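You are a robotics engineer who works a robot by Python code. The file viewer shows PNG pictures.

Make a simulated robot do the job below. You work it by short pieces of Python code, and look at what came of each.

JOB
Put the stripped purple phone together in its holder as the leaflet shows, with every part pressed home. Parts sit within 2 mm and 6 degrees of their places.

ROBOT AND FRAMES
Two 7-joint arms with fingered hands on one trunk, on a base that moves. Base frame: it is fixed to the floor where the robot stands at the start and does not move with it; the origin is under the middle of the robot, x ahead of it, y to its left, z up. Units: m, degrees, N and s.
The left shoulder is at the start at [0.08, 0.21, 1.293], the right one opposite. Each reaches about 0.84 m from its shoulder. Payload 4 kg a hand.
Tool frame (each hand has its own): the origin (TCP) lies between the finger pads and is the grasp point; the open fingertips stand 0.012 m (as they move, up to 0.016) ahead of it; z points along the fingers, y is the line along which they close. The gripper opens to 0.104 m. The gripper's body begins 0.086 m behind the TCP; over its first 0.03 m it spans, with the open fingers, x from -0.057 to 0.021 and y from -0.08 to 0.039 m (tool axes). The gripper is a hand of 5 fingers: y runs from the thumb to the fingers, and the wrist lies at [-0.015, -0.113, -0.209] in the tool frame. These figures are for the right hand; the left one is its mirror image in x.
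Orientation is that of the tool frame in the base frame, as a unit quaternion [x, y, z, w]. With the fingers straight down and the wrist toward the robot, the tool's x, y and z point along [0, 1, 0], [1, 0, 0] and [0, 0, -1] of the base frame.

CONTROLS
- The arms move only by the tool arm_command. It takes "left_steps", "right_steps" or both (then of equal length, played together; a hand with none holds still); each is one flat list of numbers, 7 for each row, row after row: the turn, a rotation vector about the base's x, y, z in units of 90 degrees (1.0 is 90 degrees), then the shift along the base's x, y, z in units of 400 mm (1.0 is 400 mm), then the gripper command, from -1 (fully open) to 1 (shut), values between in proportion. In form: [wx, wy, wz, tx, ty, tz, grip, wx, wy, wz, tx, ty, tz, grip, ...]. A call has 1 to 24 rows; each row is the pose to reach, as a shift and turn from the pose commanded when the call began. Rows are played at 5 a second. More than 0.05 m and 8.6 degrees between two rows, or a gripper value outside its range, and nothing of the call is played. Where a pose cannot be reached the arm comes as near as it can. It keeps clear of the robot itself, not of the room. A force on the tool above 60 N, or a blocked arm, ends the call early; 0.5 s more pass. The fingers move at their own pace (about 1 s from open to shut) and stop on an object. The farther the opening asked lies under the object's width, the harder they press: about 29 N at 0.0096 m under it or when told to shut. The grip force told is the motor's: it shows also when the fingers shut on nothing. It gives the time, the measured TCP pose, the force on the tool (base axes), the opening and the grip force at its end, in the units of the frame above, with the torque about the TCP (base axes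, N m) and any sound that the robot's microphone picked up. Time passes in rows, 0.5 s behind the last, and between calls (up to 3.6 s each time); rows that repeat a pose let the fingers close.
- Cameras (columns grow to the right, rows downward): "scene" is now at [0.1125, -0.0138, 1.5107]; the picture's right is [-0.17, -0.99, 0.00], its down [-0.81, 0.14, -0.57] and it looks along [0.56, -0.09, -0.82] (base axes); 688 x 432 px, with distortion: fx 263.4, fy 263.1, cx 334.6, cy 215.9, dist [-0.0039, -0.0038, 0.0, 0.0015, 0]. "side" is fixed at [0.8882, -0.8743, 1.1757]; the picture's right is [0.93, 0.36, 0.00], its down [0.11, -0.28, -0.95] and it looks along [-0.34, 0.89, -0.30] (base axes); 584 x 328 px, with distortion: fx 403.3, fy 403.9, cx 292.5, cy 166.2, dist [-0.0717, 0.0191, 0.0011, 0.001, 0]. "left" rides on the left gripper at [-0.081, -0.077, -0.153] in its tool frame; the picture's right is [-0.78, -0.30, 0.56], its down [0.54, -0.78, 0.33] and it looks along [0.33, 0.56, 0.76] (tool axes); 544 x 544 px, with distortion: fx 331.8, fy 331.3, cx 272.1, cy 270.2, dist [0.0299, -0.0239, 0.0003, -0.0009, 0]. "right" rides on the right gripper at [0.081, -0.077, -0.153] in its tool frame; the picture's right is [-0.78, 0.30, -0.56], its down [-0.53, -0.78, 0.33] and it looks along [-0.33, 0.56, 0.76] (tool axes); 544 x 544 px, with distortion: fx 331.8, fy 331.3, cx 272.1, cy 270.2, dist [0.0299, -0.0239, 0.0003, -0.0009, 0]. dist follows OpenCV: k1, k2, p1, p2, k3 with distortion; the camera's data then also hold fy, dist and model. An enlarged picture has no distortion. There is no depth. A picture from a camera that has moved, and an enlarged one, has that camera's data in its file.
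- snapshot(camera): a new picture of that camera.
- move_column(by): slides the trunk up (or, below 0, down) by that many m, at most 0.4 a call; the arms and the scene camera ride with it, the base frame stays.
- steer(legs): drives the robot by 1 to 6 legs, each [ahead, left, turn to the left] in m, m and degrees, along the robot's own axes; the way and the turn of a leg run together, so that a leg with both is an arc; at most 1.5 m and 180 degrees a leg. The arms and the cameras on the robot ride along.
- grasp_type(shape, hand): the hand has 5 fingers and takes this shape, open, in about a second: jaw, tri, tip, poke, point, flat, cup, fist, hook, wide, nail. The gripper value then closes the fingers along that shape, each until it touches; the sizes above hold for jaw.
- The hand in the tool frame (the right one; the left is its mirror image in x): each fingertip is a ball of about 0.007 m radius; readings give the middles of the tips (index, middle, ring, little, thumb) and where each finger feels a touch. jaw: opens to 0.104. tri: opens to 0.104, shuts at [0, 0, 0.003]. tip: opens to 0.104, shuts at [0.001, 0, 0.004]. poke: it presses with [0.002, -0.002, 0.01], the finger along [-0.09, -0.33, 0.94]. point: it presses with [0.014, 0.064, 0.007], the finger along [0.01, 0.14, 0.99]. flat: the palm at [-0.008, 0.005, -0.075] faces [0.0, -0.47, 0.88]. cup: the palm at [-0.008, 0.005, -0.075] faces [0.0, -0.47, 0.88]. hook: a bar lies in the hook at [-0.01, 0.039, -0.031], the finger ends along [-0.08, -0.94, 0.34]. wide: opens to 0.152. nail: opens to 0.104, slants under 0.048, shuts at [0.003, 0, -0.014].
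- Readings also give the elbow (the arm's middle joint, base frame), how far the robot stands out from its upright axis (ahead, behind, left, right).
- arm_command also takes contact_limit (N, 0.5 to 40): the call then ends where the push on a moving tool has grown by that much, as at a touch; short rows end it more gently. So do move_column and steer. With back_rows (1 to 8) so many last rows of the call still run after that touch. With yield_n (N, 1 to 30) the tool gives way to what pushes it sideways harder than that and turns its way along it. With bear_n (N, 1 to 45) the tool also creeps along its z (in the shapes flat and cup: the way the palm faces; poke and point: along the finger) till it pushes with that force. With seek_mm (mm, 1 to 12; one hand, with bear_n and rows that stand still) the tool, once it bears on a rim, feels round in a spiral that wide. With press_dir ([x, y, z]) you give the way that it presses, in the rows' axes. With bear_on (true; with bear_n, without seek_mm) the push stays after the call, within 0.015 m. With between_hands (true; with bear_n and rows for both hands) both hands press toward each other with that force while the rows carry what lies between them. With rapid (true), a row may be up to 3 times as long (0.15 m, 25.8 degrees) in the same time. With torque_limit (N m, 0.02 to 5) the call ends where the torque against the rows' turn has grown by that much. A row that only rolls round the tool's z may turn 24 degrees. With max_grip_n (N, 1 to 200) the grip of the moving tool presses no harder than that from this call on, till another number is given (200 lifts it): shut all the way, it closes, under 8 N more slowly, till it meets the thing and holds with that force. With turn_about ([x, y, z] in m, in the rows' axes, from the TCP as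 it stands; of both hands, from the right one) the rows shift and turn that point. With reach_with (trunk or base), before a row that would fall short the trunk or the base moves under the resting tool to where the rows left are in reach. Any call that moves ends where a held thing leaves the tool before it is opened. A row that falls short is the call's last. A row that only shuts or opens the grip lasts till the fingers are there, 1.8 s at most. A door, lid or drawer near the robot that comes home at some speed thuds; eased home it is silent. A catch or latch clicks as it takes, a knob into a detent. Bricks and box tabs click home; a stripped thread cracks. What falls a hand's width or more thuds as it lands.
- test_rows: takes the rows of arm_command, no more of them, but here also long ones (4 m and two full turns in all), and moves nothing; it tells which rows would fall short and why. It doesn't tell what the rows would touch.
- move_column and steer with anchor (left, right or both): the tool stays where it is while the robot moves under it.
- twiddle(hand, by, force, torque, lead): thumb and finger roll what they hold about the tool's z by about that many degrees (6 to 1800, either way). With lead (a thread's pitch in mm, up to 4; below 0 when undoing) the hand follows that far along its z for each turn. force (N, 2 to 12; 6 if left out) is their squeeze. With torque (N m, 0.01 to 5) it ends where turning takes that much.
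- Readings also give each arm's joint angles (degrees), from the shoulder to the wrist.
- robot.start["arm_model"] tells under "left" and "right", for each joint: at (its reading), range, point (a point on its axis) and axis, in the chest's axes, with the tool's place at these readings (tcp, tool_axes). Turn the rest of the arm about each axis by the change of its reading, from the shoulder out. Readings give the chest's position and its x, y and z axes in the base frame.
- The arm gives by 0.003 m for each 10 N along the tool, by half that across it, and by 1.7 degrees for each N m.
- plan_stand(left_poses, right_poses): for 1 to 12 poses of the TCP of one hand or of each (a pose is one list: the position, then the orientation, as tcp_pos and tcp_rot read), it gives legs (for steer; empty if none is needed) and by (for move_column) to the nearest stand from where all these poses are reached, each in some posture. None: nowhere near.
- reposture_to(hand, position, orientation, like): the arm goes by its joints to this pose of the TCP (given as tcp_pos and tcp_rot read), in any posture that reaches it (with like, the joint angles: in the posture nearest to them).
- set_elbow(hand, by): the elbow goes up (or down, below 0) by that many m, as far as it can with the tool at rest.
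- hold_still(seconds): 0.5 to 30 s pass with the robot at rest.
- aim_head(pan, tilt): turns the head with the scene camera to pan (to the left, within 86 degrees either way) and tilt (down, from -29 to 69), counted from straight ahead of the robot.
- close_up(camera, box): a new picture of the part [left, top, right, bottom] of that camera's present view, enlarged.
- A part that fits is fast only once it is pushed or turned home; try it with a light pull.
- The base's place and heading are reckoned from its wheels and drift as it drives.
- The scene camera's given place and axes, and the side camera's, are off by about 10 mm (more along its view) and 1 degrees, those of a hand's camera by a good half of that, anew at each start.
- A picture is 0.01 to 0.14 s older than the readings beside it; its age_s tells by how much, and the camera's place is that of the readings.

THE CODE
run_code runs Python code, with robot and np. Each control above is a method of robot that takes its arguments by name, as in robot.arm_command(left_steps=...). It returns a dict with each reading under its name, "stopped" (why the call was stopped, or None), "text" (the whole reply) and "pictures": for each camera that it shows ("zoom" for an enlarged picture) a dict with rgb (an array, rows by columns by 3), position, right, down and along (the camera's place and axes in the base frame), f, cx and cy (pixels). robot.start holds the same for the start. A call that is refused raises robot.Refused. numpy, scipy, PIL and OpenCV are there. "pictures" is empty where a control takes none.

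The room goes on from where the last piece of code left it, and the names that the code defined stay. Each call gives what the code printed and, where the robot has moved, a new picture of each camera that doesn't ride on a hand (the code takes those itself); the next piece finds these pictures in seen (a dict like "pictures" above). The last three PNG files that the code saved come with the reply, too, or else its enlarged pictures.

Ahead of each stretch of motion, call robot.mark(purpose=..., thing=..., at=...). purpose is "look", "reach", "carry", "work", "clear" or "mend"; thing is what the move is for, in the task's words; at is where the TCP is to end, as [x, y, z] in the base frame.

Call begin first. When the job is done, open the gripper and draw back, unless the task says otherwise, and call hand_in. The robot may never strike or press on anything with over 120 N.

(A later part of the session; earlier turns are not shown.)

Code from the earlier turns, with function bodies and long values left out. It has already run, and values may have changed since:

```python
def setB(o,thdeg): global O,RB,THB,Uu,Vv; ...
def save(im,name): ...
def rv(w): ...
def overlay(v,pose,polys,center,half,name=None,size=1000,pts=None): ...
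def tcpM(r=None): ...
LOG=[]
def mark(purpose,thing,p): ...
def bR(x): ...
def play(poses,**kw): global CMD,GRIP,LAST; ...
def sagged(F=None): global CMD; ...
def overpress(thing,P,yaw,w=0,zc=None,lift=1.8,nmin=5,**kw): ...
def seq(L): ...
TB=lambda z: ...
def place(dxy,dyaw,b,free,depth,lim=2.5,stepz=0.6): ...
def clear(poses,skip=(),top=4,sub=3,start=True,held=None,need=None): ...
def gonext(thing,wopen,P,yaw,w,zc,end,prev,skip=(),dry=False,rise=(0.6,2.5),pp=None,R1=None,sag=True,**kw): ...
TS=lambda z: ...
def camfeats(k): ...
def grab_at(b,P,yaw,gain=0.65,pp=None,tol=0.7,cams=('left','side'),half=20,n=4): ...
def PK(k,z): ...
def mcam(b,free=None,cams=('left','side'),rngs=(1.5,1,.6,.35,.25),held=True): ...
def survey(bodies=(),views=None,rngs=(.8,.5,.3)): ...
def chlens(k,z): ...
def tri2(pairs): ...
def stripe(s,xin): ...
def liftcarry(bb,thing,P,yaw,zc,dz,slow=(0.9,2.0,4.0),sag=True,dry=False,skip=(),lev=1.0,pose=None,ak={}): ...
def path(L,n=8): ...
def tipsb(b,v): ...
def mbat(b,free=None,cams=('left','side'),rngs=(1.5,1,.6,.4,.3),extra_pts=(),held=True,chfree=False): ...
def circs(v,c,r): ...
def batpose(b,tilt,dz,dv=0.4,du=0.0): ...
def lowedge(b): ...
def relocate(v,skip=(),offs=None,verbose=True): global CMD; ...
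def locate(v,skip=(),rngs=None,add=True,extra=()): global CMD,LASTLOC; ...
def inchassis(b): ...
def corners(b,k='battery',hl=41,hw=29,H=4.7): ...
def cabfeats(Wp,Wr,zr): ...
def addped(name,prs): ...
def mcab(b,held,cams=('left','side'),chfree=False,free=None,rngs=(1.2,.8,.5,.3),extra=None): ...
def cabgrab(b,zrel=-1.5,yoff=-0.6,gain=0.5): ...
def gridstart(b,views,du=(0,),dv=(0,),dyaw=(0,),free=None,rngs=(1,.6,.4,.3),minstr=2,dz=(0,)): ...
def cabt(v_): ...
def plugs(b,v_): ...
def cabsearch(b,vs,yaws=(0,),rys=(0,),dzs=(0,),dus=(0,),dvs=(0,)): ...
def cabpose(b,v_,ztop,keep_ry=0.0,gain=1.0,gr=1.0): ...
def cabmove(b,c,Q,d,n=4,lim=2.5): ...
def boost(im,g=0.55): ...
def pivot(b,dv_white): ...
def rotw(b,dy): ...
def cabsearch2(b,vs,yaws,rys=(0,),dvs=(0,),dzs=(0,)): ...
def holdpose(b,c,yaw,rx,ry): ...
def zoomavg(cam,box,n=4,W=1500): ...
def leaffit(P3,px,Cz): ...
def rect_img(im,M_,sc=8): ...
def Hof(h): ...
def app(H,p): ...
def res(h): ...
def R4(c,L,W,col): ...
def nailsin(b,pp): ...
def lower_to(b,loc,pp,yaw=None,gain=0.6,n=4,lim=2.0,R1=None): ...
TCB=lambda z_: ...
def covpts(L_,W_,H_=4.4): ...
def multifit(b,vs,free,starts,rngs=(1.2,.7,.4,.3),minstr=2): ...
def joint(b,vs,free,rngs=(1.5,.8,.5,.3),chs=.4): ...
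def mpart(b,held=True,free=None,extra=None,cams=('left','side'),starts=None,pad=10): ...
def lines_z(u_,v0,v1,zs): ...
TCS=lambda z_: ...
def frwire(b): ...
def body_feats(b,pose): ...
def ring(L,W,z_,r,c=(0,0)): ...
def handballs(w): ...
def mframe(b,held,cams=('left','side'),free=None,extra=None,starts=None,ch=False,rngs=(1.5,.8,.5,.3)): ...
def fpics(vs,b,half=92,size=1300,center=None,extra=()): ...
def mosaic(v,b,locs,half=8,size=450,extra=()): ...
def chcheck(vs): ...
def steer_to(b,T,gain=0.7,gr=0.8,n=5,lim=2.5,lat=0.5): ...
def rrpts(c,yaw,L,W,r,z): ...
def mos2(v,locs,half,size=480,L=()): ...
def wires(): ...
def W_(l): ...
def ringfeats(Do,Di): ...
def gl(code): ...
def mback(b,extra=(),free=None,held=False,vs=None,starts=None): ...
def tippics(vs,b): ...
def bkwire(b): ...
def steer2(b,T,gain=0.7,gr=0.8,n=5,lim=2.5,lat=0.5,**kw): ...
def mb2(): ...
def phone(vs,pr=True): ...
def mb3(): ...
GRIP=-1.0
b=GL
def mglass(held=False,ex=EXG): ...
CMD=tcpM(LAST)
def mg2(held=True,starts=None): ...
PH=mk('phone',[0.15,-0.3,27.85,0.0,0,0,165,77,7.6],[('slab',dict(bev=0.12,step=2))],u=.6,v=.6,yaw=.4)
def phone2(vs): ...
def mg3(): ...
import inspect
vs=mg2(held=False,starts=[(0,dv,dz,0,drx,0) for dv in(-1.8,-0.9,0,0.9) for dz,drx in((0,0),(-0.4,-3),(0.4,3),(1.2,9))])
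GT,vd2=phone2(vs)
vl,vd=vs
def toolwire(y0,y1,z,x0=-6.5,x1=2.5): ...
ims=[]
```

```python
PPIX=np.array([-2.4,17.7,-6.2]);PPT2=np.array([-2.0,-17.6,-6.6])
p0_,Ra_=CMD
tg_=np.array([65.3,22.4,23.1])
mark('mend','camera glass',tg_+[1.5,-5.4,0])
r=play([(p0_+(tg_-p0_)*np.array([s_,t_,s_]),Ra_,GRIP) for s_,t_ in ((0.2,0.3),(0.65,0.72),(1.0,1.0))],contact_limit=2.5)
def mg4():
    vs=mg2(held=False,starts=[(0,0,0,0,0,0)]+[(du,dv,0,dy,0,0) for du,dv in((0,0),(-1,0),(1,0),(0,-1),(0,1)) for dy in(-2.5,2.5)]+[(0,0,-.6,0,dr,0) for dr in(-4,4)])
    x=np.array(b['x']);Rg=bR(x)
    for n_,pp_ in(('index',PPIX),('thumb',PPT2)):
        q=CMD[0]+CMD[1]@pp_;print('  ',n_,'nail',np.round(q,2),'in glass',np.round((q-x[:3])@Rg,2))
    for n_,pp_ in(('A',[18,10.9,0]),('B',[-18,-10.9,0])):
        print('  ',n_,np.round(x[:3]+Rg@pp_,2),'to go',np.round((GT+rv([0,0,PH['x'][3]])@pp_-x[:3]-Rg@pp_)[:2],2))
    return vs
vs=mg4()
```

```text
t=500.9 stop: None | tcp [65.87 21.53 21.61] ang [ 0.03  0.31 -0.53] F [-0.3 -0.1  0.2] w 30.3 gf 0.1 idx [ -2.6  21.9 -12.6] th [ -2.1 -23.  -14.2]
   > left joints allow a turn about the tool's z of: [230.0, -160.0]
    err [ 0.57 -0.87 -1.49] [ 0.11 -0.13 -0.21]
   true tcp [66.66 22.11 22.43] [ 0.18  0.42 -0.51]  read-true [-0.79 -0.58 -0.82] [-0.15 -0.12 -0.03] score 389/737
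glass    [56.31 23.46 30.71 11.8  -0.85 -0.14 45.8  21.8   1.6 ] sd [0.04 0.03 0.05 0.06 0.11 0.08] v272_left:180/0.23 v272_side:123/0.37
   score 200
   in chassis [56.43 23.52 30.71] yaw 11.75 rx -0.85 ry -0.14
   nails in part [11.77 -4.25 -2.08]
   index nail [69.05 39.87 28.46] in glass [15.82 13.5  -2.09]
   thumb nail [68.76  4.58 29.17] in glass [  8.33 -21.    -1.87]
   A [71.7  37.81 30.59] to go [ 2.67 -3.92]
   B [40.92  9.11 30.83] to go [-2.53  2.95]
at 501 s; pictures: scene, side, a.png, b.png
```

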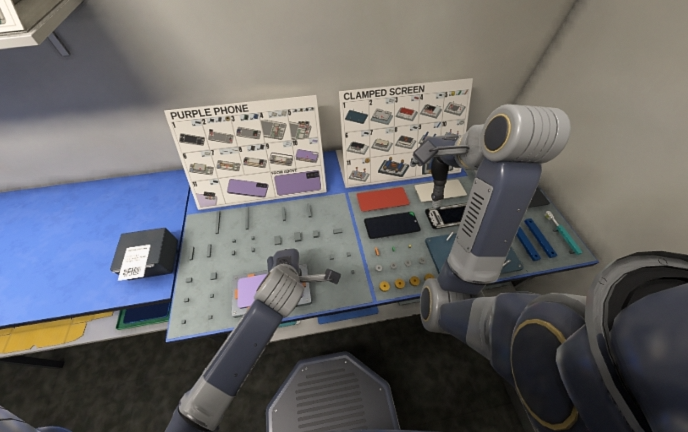

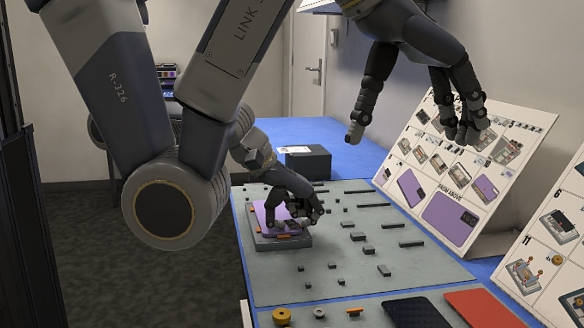

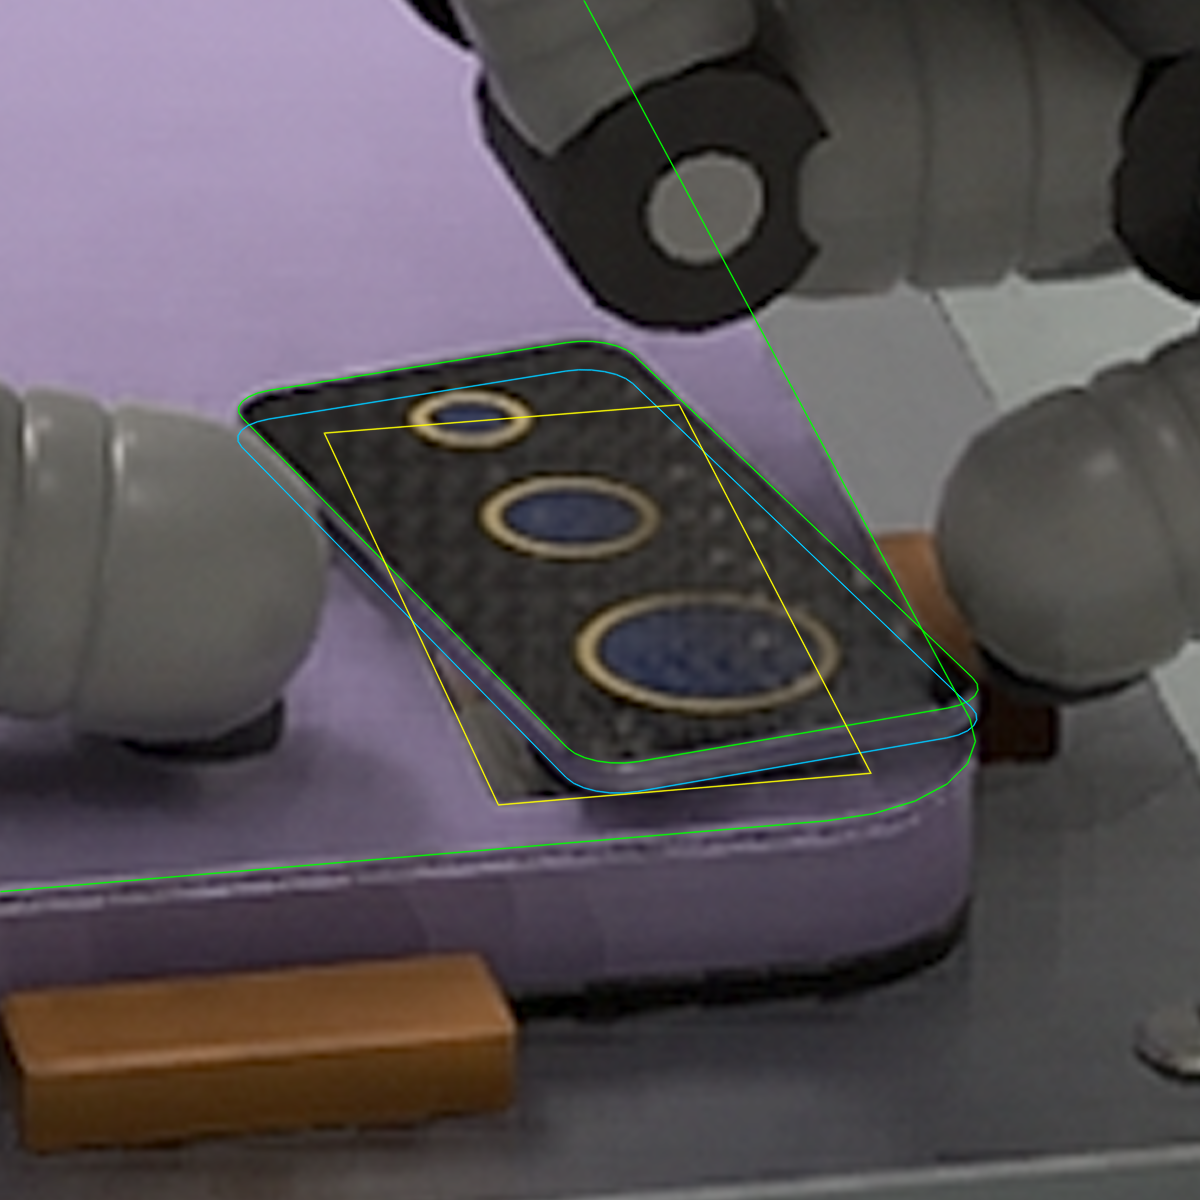

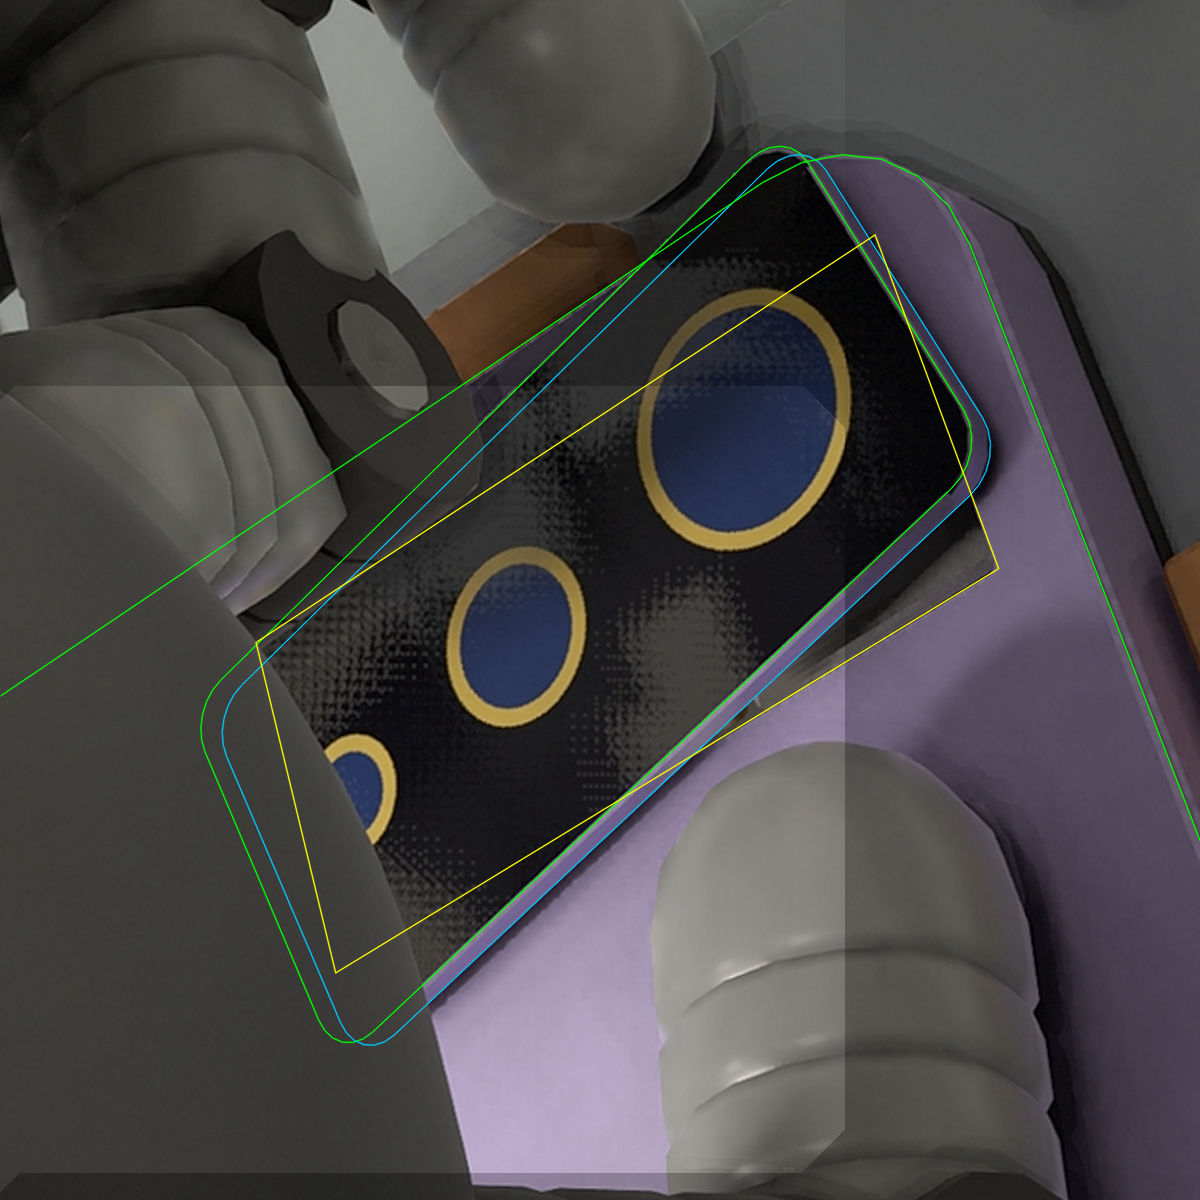

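```python
p0_,Ra_=CMD
d_=np.array([1.3,-4.6,0.7])
mark('mend','camera glass',p0_+d_)
r=play([(p0_+d_*np.array(s_),Ra_,GRIP) for s_ in ((0.1,0.3,0.8),(0.55,0.68,1),(1.0,1.0,1))],contact_limit=2.5)
b['x'][:6]=[56.0,21.9,30.7,6.5,-0.5,0]
vs=mg4()
```

```text
t=501.8 stop: None | tcp [67.44 17.23 23.81] ang [ 0.28  0.21 -0.48] F [-0.5 -0.2  0.4] w 30.3 gf 0.0 idx [ -2.6  21.9 -12.6] th [ -2.1 -23.  -14.2]
   > left joints allow a turn about the tool's z of: [240.0, -160.0]
    err [-0.51 -0.28  0.68] [ 0.03 -0.22  0.1 ]
   true tcp [67.11 17.66 23.66] [ 0.27  0.42 -0.53]  read-true [ 0.33 -0.44  0.15] [ 0.02 -0.21  0.05] score 431/738
glass    [56.37 22.68 30.73  8.64 -0.84 -0.14 45.8  21.8   1.6 ] sd [0.03 0.03 0.05 0.06 0.13 0.07] v273_left:180/0.20 v273_side:116/0.37
   score 205
   in chassis [56.49 22.74 30.73] yaw 8.59 rx -0.84 ry -0.14
   nails in part [11.83 -7.3  -0.91]
   index nail [69.47 35.43 29.68] in glass [14.87 10.65 -0.93]
   thumb nail [69.24  0.14 30.41] in glass [  9.34 -24.22  -0.7 ]
   A [72.52 36.16 30.61] to go [ 1.84 -2.28]
   B [40.21  9.21 30.84] to go [-1.82  2.85]
at 502 s; pictures: scene, side, a.png, b.png
```

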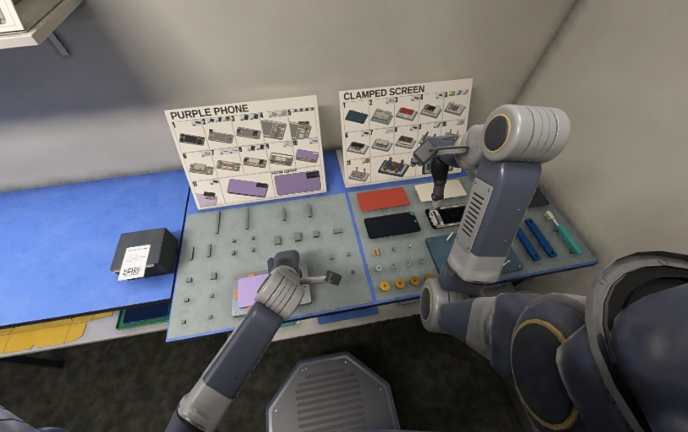

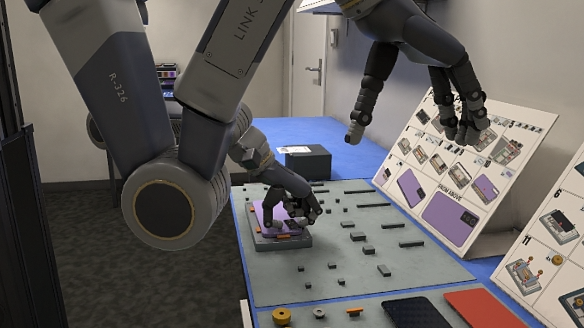

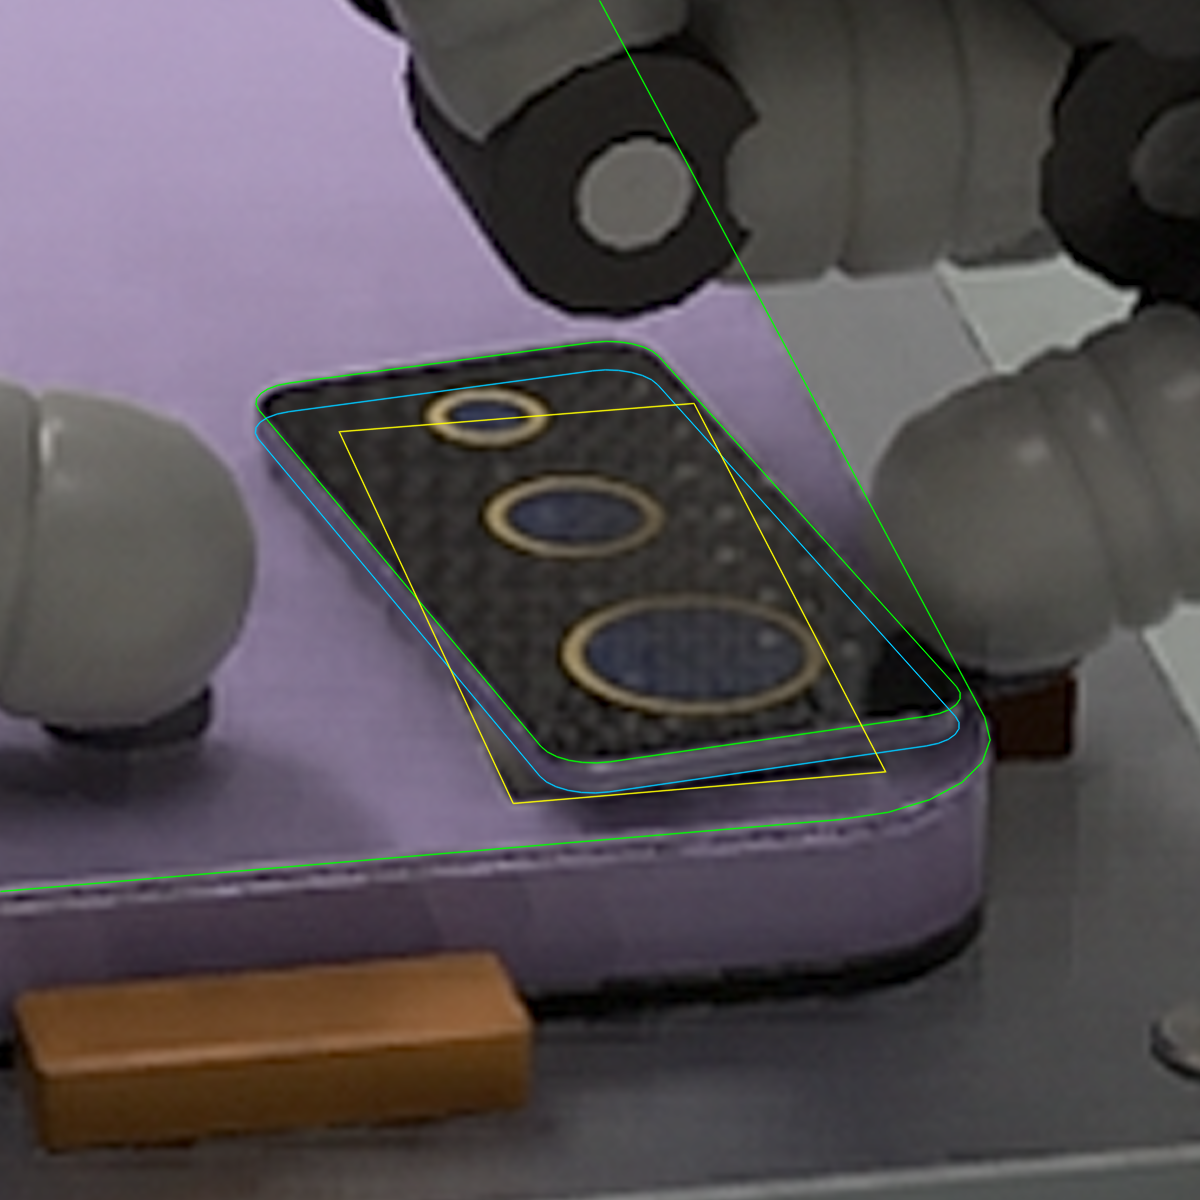

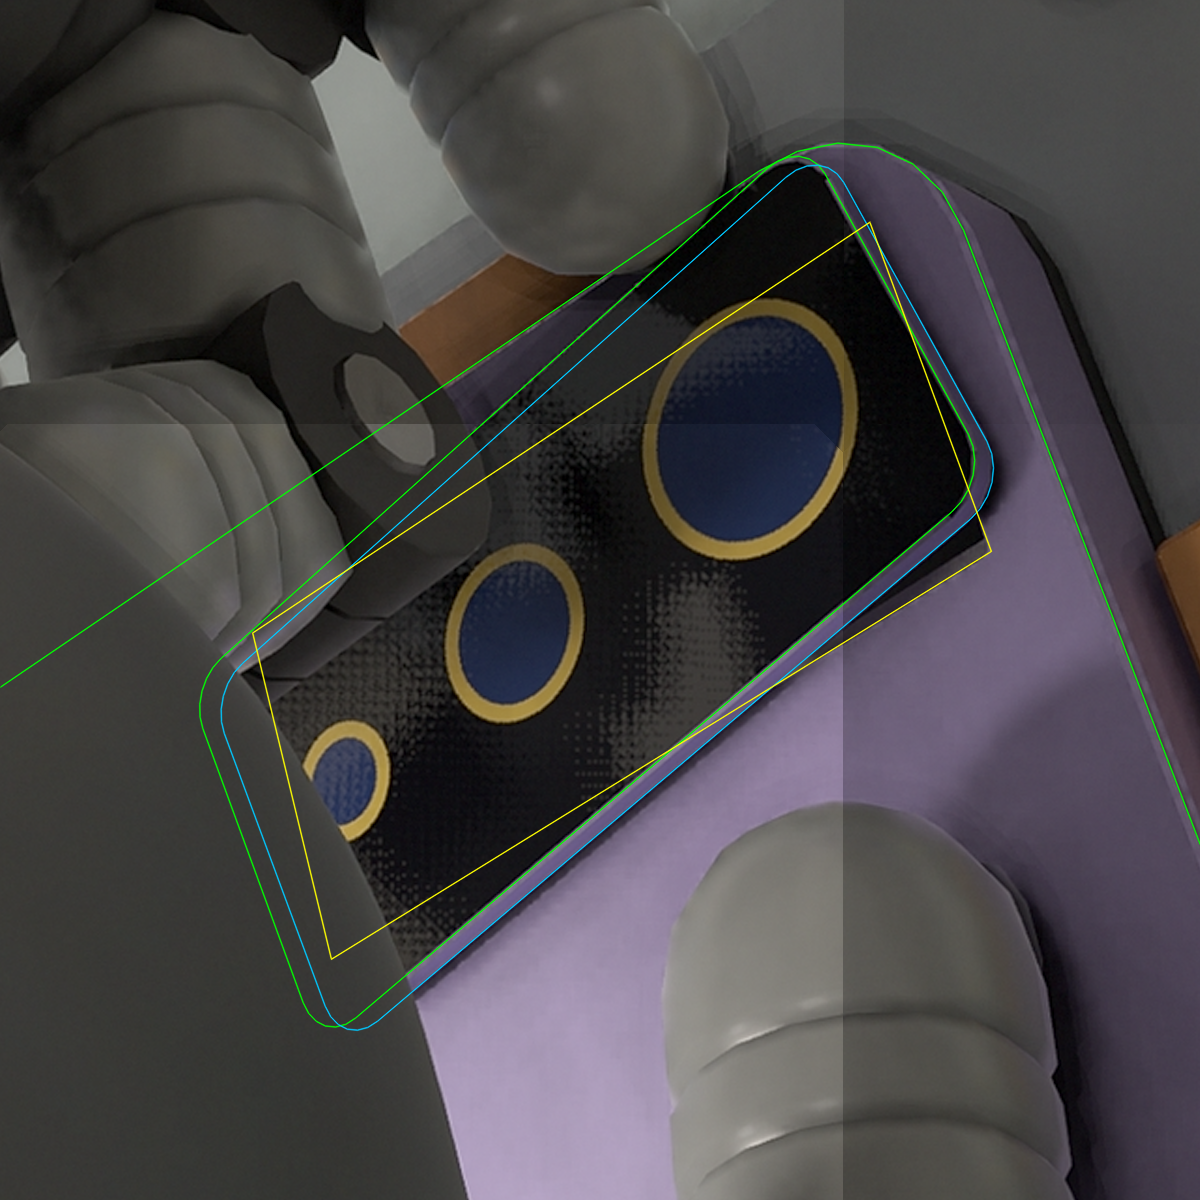

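```python
p0_,Ra_=CMD
d_=np.array([0.6,-2.1,-0.2])
mark('mend','camera glass',p0_+d_)
r=play([(p0_+d_*s_,Ra_,GRIP) for s_ in (0.55,1.0)],contact_limit=2.5)
b['x'][:6]=[56.3,21.7,30.7,5.0,-0.5,0]
vs=mg4()
```

```text
t=502.5 stop: None | tcp [67.55 13.79 24.8 ] ang [ 0.28  0.11 -0.42] F [ 0.   0.4 -0.2] w 30.9 gf 0.1 idx [ -2.1  23.1 -13.9] th [ -2.1 -23.  -14.2]
   > left_touch: [[0.0017, 0.0177, -0.0071], -, -, -, -]
   > left joints allow a turn about the tool's z of: [240.0, -80.0]
    err [-0.16 -1.78  1.35] [ 0.11 -0.31  0.02]
   true tcp [67.12 15.16 24.18] [ 0.28  0.36 -0.49]  read-true [ 0.43 -1.38  0.62] [ 0.01 -0.25  0.06] score 368/738
glass    [55.88 22.47 30.59 -1.4  -1.46  0.16 45.8  21.8   1.6 ] sd [0.03 0.03 0.05 0.05 0.12 0.06] v274_left:178/0.22 v274_side:119/0.32
   score 212
   in chassis [56.   22.53 30.59] yaw -1.45 rx -1.46 ry 0.16
   nails in part [13.47 -7.41 -0.27]
   index nail [69.48 32.93 30.22] in glass [13.34 10.79 -0.06]
   thumb nail [69.25 -2.37 30.92] in glass [ 13.97 -24.5   -0.26]
   A [74.14 32.92 30.26] to go [0.23 0.97]
   B [37.62 12.01 30.92] to go [0.77 0.04]
at 502 s; pictures: scene, side, a.png, b.png
```

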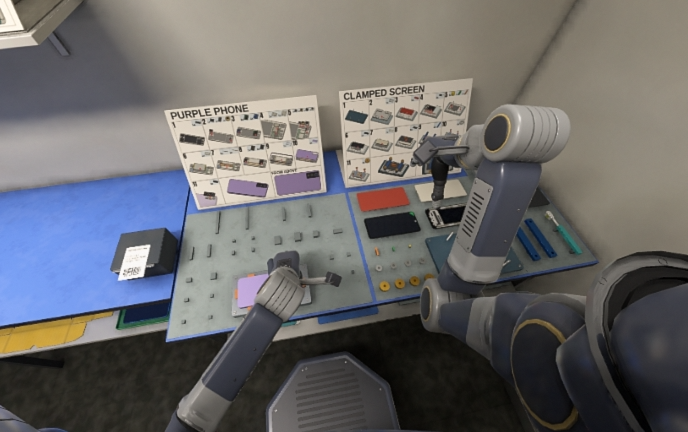

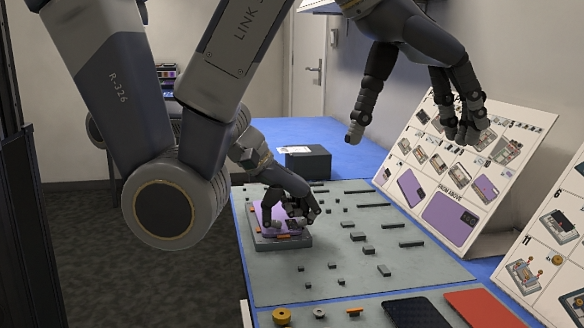

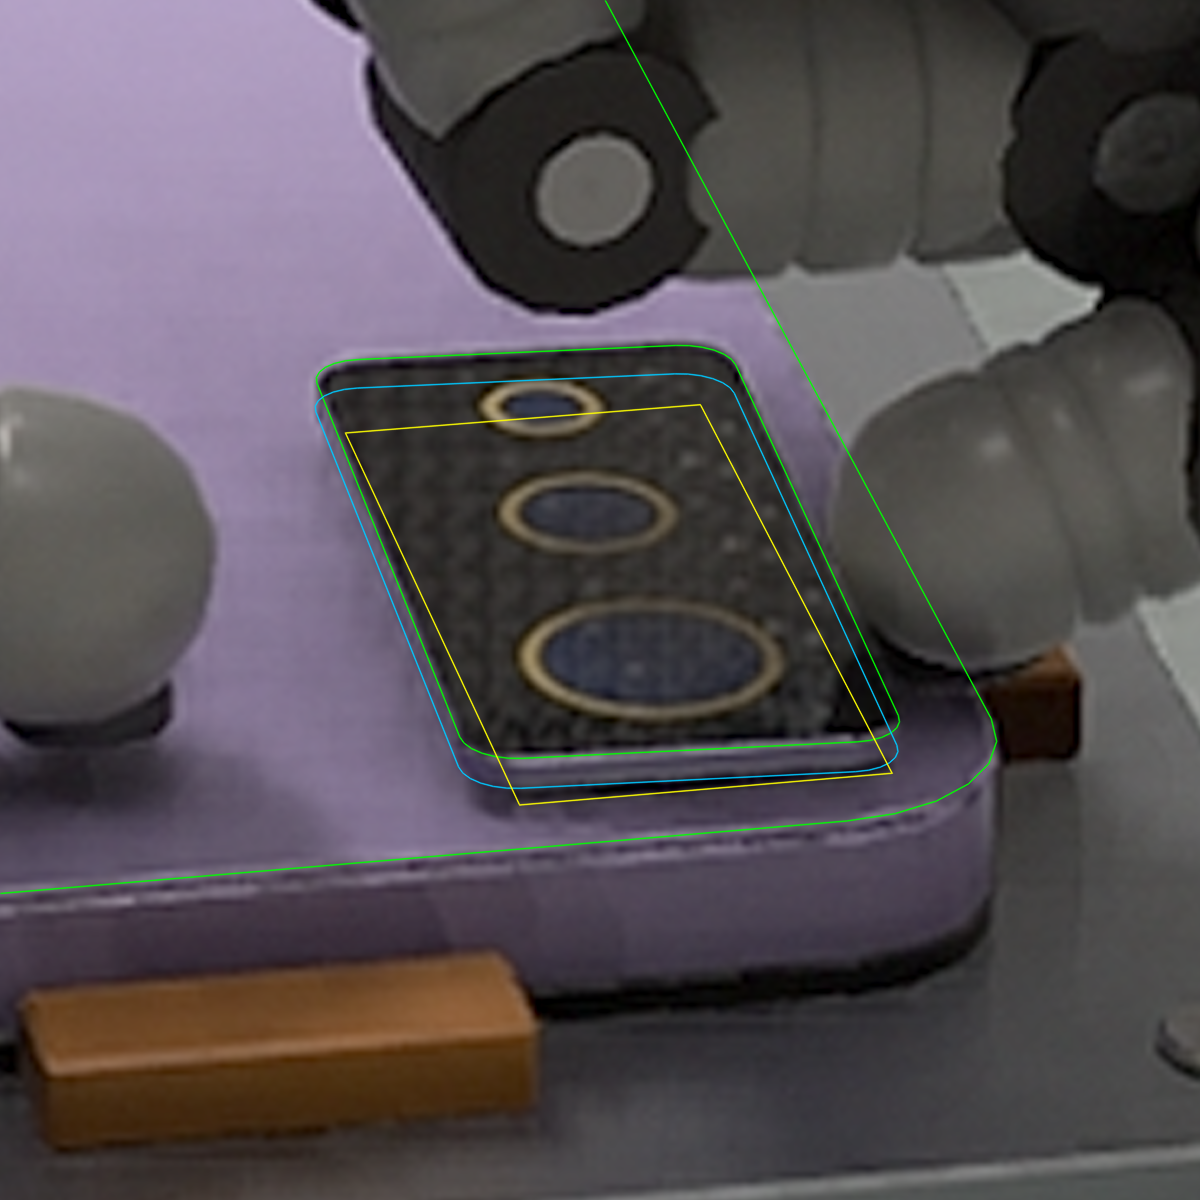

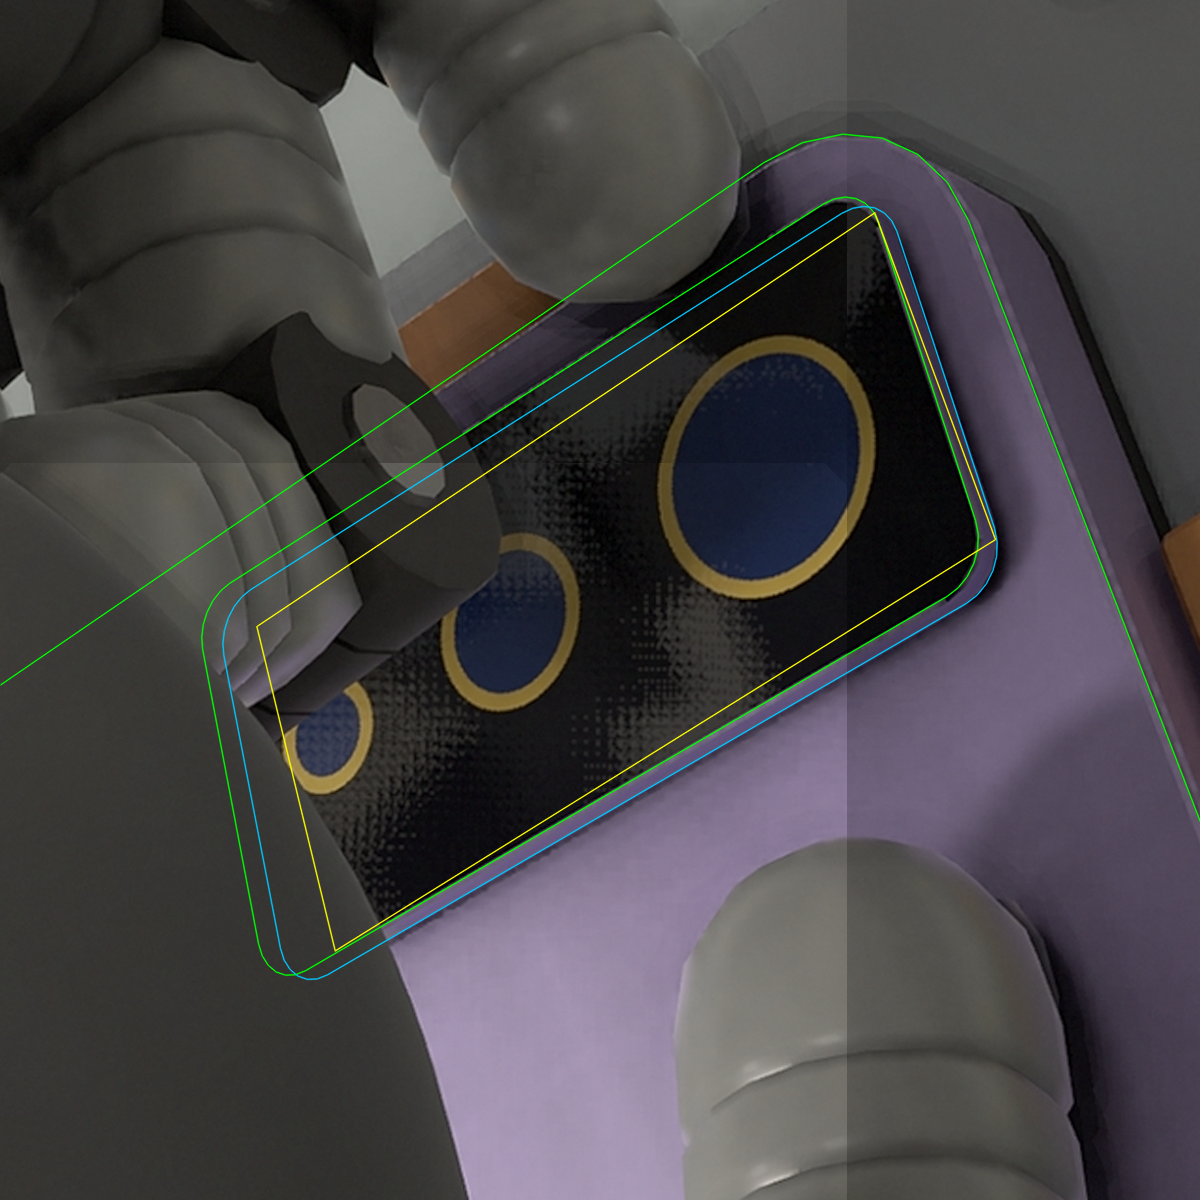

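```python
r=overpress('camera glass',[GT[0],GT[1],30.65],0.1,w=0,zc=29.4,lift=2.2,nmin=6,gs=(0.3,0.8))
b['x'][:6]=[56.3,22.9,30.65,-0.3,0,0]
vs=mg2(held=False,starts=[(0,0,0,0,0,0),(-.5,-.5,0,-1.2,0,0),(0,0,-.5,0,0,0),(0,-.5,0,0,-3,0)])
GT,vd2=phone2(vs);inchassis(b);print(np.round(CMD[0]+CMD[1]@[-3,-2.3,-6.3],2))
```

```text
clear: backP 2.4(idx@0.0), frameP 3.3(idx@0.0), covBP 4.7(thumb@0.0), cam1P 6.3(idx@0.0)  n=6
t=504.1 stop: None | tcp [52.84 25.43 26.8 ] ang [ 0.18  0.17 -0.07] F [ 0.2 -0.5  0.5] w 2.4 gf 0.1 idx [ -4.4   5.  -12.9] th [ -2.6 -10.6 -15.2]
   > left joints allow a turn about the tool's z of: [230.0, -170.0]
    err [-0.54  0.16  0.25] [-0.07  0.17  0.08]
   true tcp [53.88 25.86 26.24] [ 0.22  0.37 -0.15]  read-true [-1.05 -0.43  0.56] [-0.04 -0.21  0.08] score 389/758
glass    [55.93 22.68 30.58 -2.44 -0.81 -0.15 45.8  21.8   1.6 ] sd [0.03 0.03 0.06 0.05 0.14 0.05] v275_left:122/0.19 v275_side:51/0.32
   score 122
   in chassis [56.05 22.74 30.58] yaw -2.50 rx -0.81 ry -0.15
   nails in part [-0.11  2.67  1.99]
phone    [ -0.1   -0.29  27.85   0.     0.     0.   165.    77.     7.6 ] sd [0.01 0.01 0.01] v275_left:62/0.19 v276_side:97/0.37
   glass place [56.4  22.74 29.45]
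   in chassis [56.03 22.97 30.58] yaw -2.44 rx -0.81 ry -0.15
[56.93 23.59 32.53]
at 504 s; pictures: scene, side, a.png, b.png
```

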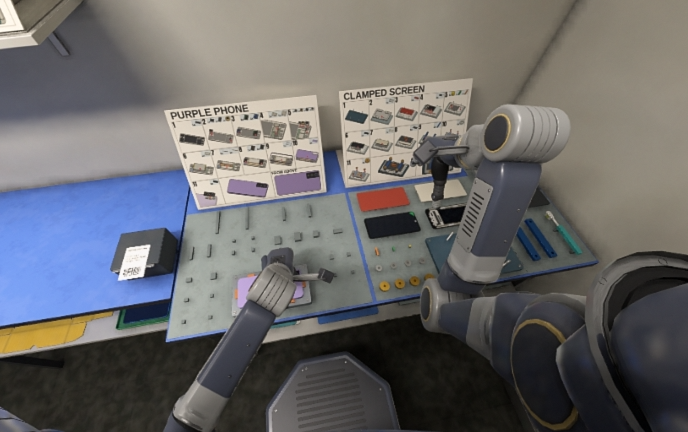

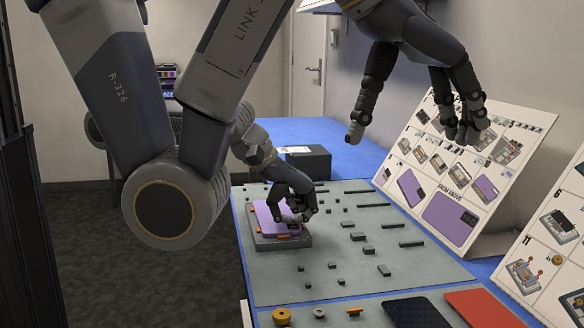

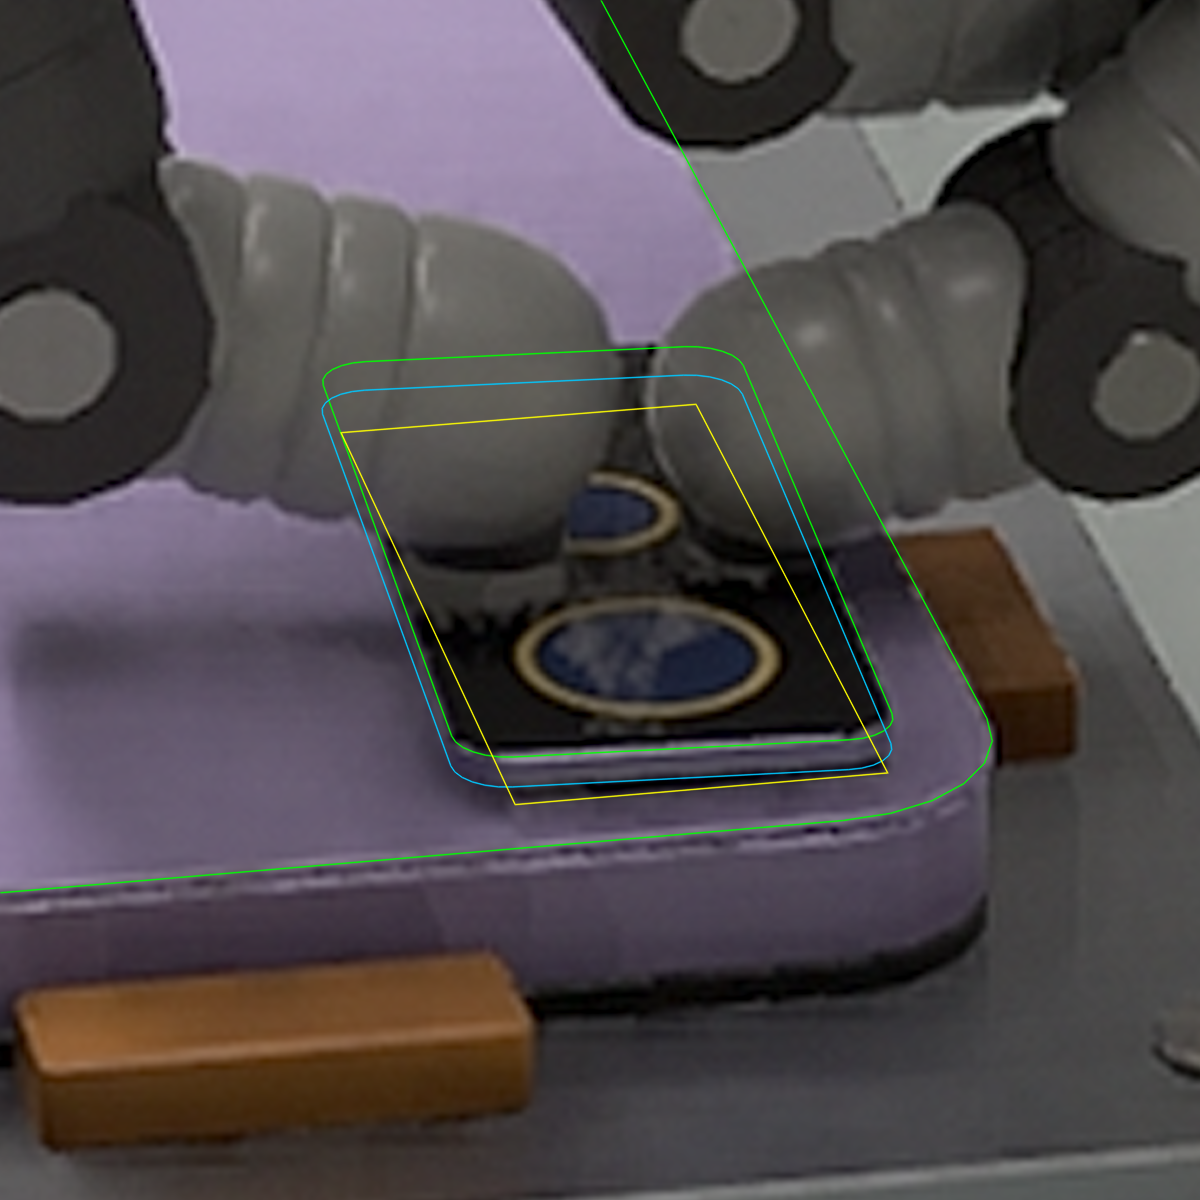

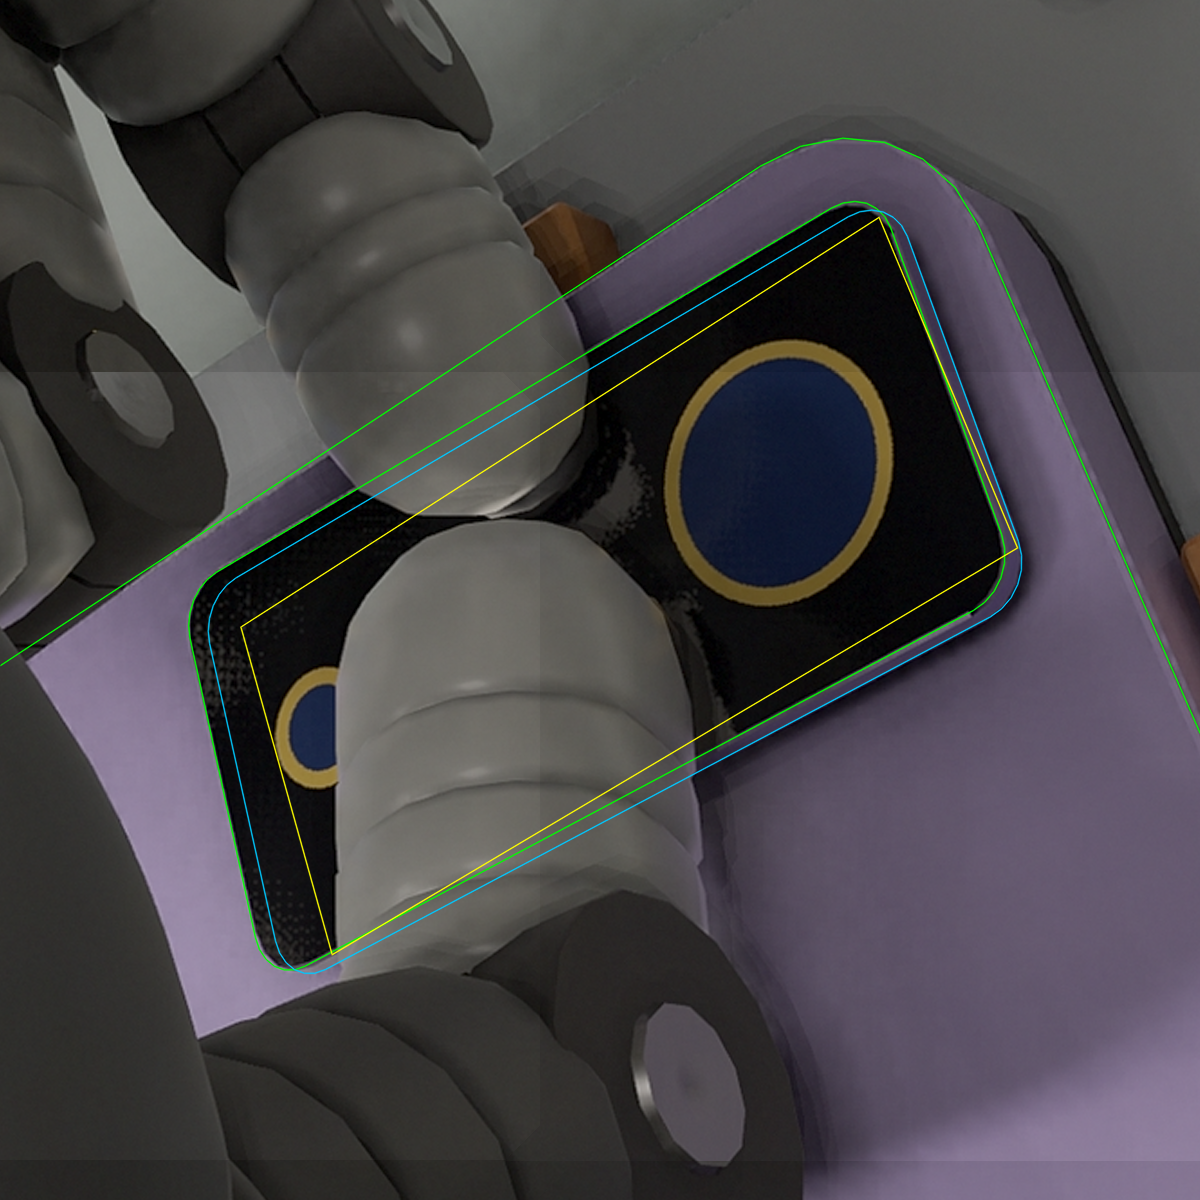

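```python
p0_,Ra_=CMD;pp_=np.array([-3,-2.3,-6.3]);q0_=p0_+Ra_@pp_
ps_=[]
for du,dv,dz,dy in[(-0.7,-0.6,-1.9,0),(-0.5,-0.6,-2.6,1.2),(-0.3,-0.6,-3.3,2.3),(-0.3,-0.6,-4.8,2.3),(-0.3,-0.6,-6.4,2.3),(-0.3,-0.6,-8.0,2.3),(-0.3,-0.6,-9.6,2.3),(-0.3,-0.6,-11.0,2.3)]:
    R_=rv([0,0,dy])@Ra_;ps_.append((q0_+[du,dv,dz]-R_@pp_,R_,GRIP))
mark('work','camera glass',p0_+[-0.3,-0.6,-3.1])
r=play(ps_,contact_limit=13);F=RB.T@np.array(r['left_wrist_force']);sagged([0,0,max(F[2],0)*1.3])
print([l for l in r['text'].split('\n') if 'heard' in l or 'sound' in l])
b['x'][:6]=[56.3,22.75,29.6,-0.5,0,0]
vs=mg2(held=False,starts=[(0,0,0,0,0,0),(-.4,0,0,-2,0,0),(0,0,1,0,0,0),(-.4,0,1,-2,0,0),(0,0,.5,-1,3,0),(0,0,.5,-1,-3,0)])
```

```text
t=506.6 stop: stopped in row 8 (left hand): the force on the tool changed by as much as was asked; the commanded pose now lies on the row's line, as far along as the tool got | tcp [52.93 27.18 20.6 ] ang [ 2.08 -0.34  0.71] F [ 0.3 -0.2  3.1] w 0.0 gf 5.3 idx [ -4.6   3.5 -14.4] th [ -2.2  -8.9 -16.4]
   > left joints allow a turn about the tool's z of: [230.0, -160.0]
   > heard: snap
   > stopped in row 8 (left hand): the force on the tool changed by as much as was asked; the commanded pose now lies on the row's line, as far along as the tool got
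    err [-0.57  2.04  5.36] [ 0.89 -0.68 -0.45]
['heard: snap']
   true tcp [53.2  26.63 22.03] [ 2.24 -0.18  0.61]  read-true [-0.27  0.55 -1.43] [-0.17 -0.16  0.1 ] score 417/752
glass    [56.61 23.23 29.13 -0.26 -0.64  0.03 45.8  21.8   1.6 ] sd [0.04 0.03 0.06 0.05 0.13 0.06] v277_left:114/0.15 v277_side:42/0.23
   score 120
   in chassis [56.71 23.52 29.13] yaw -0.26 rx -0.64 ry 0.03
   nails in part [-1.43  2.92 -0.77]
at 507 s; pictures: scene, side, a.png, b.png
```

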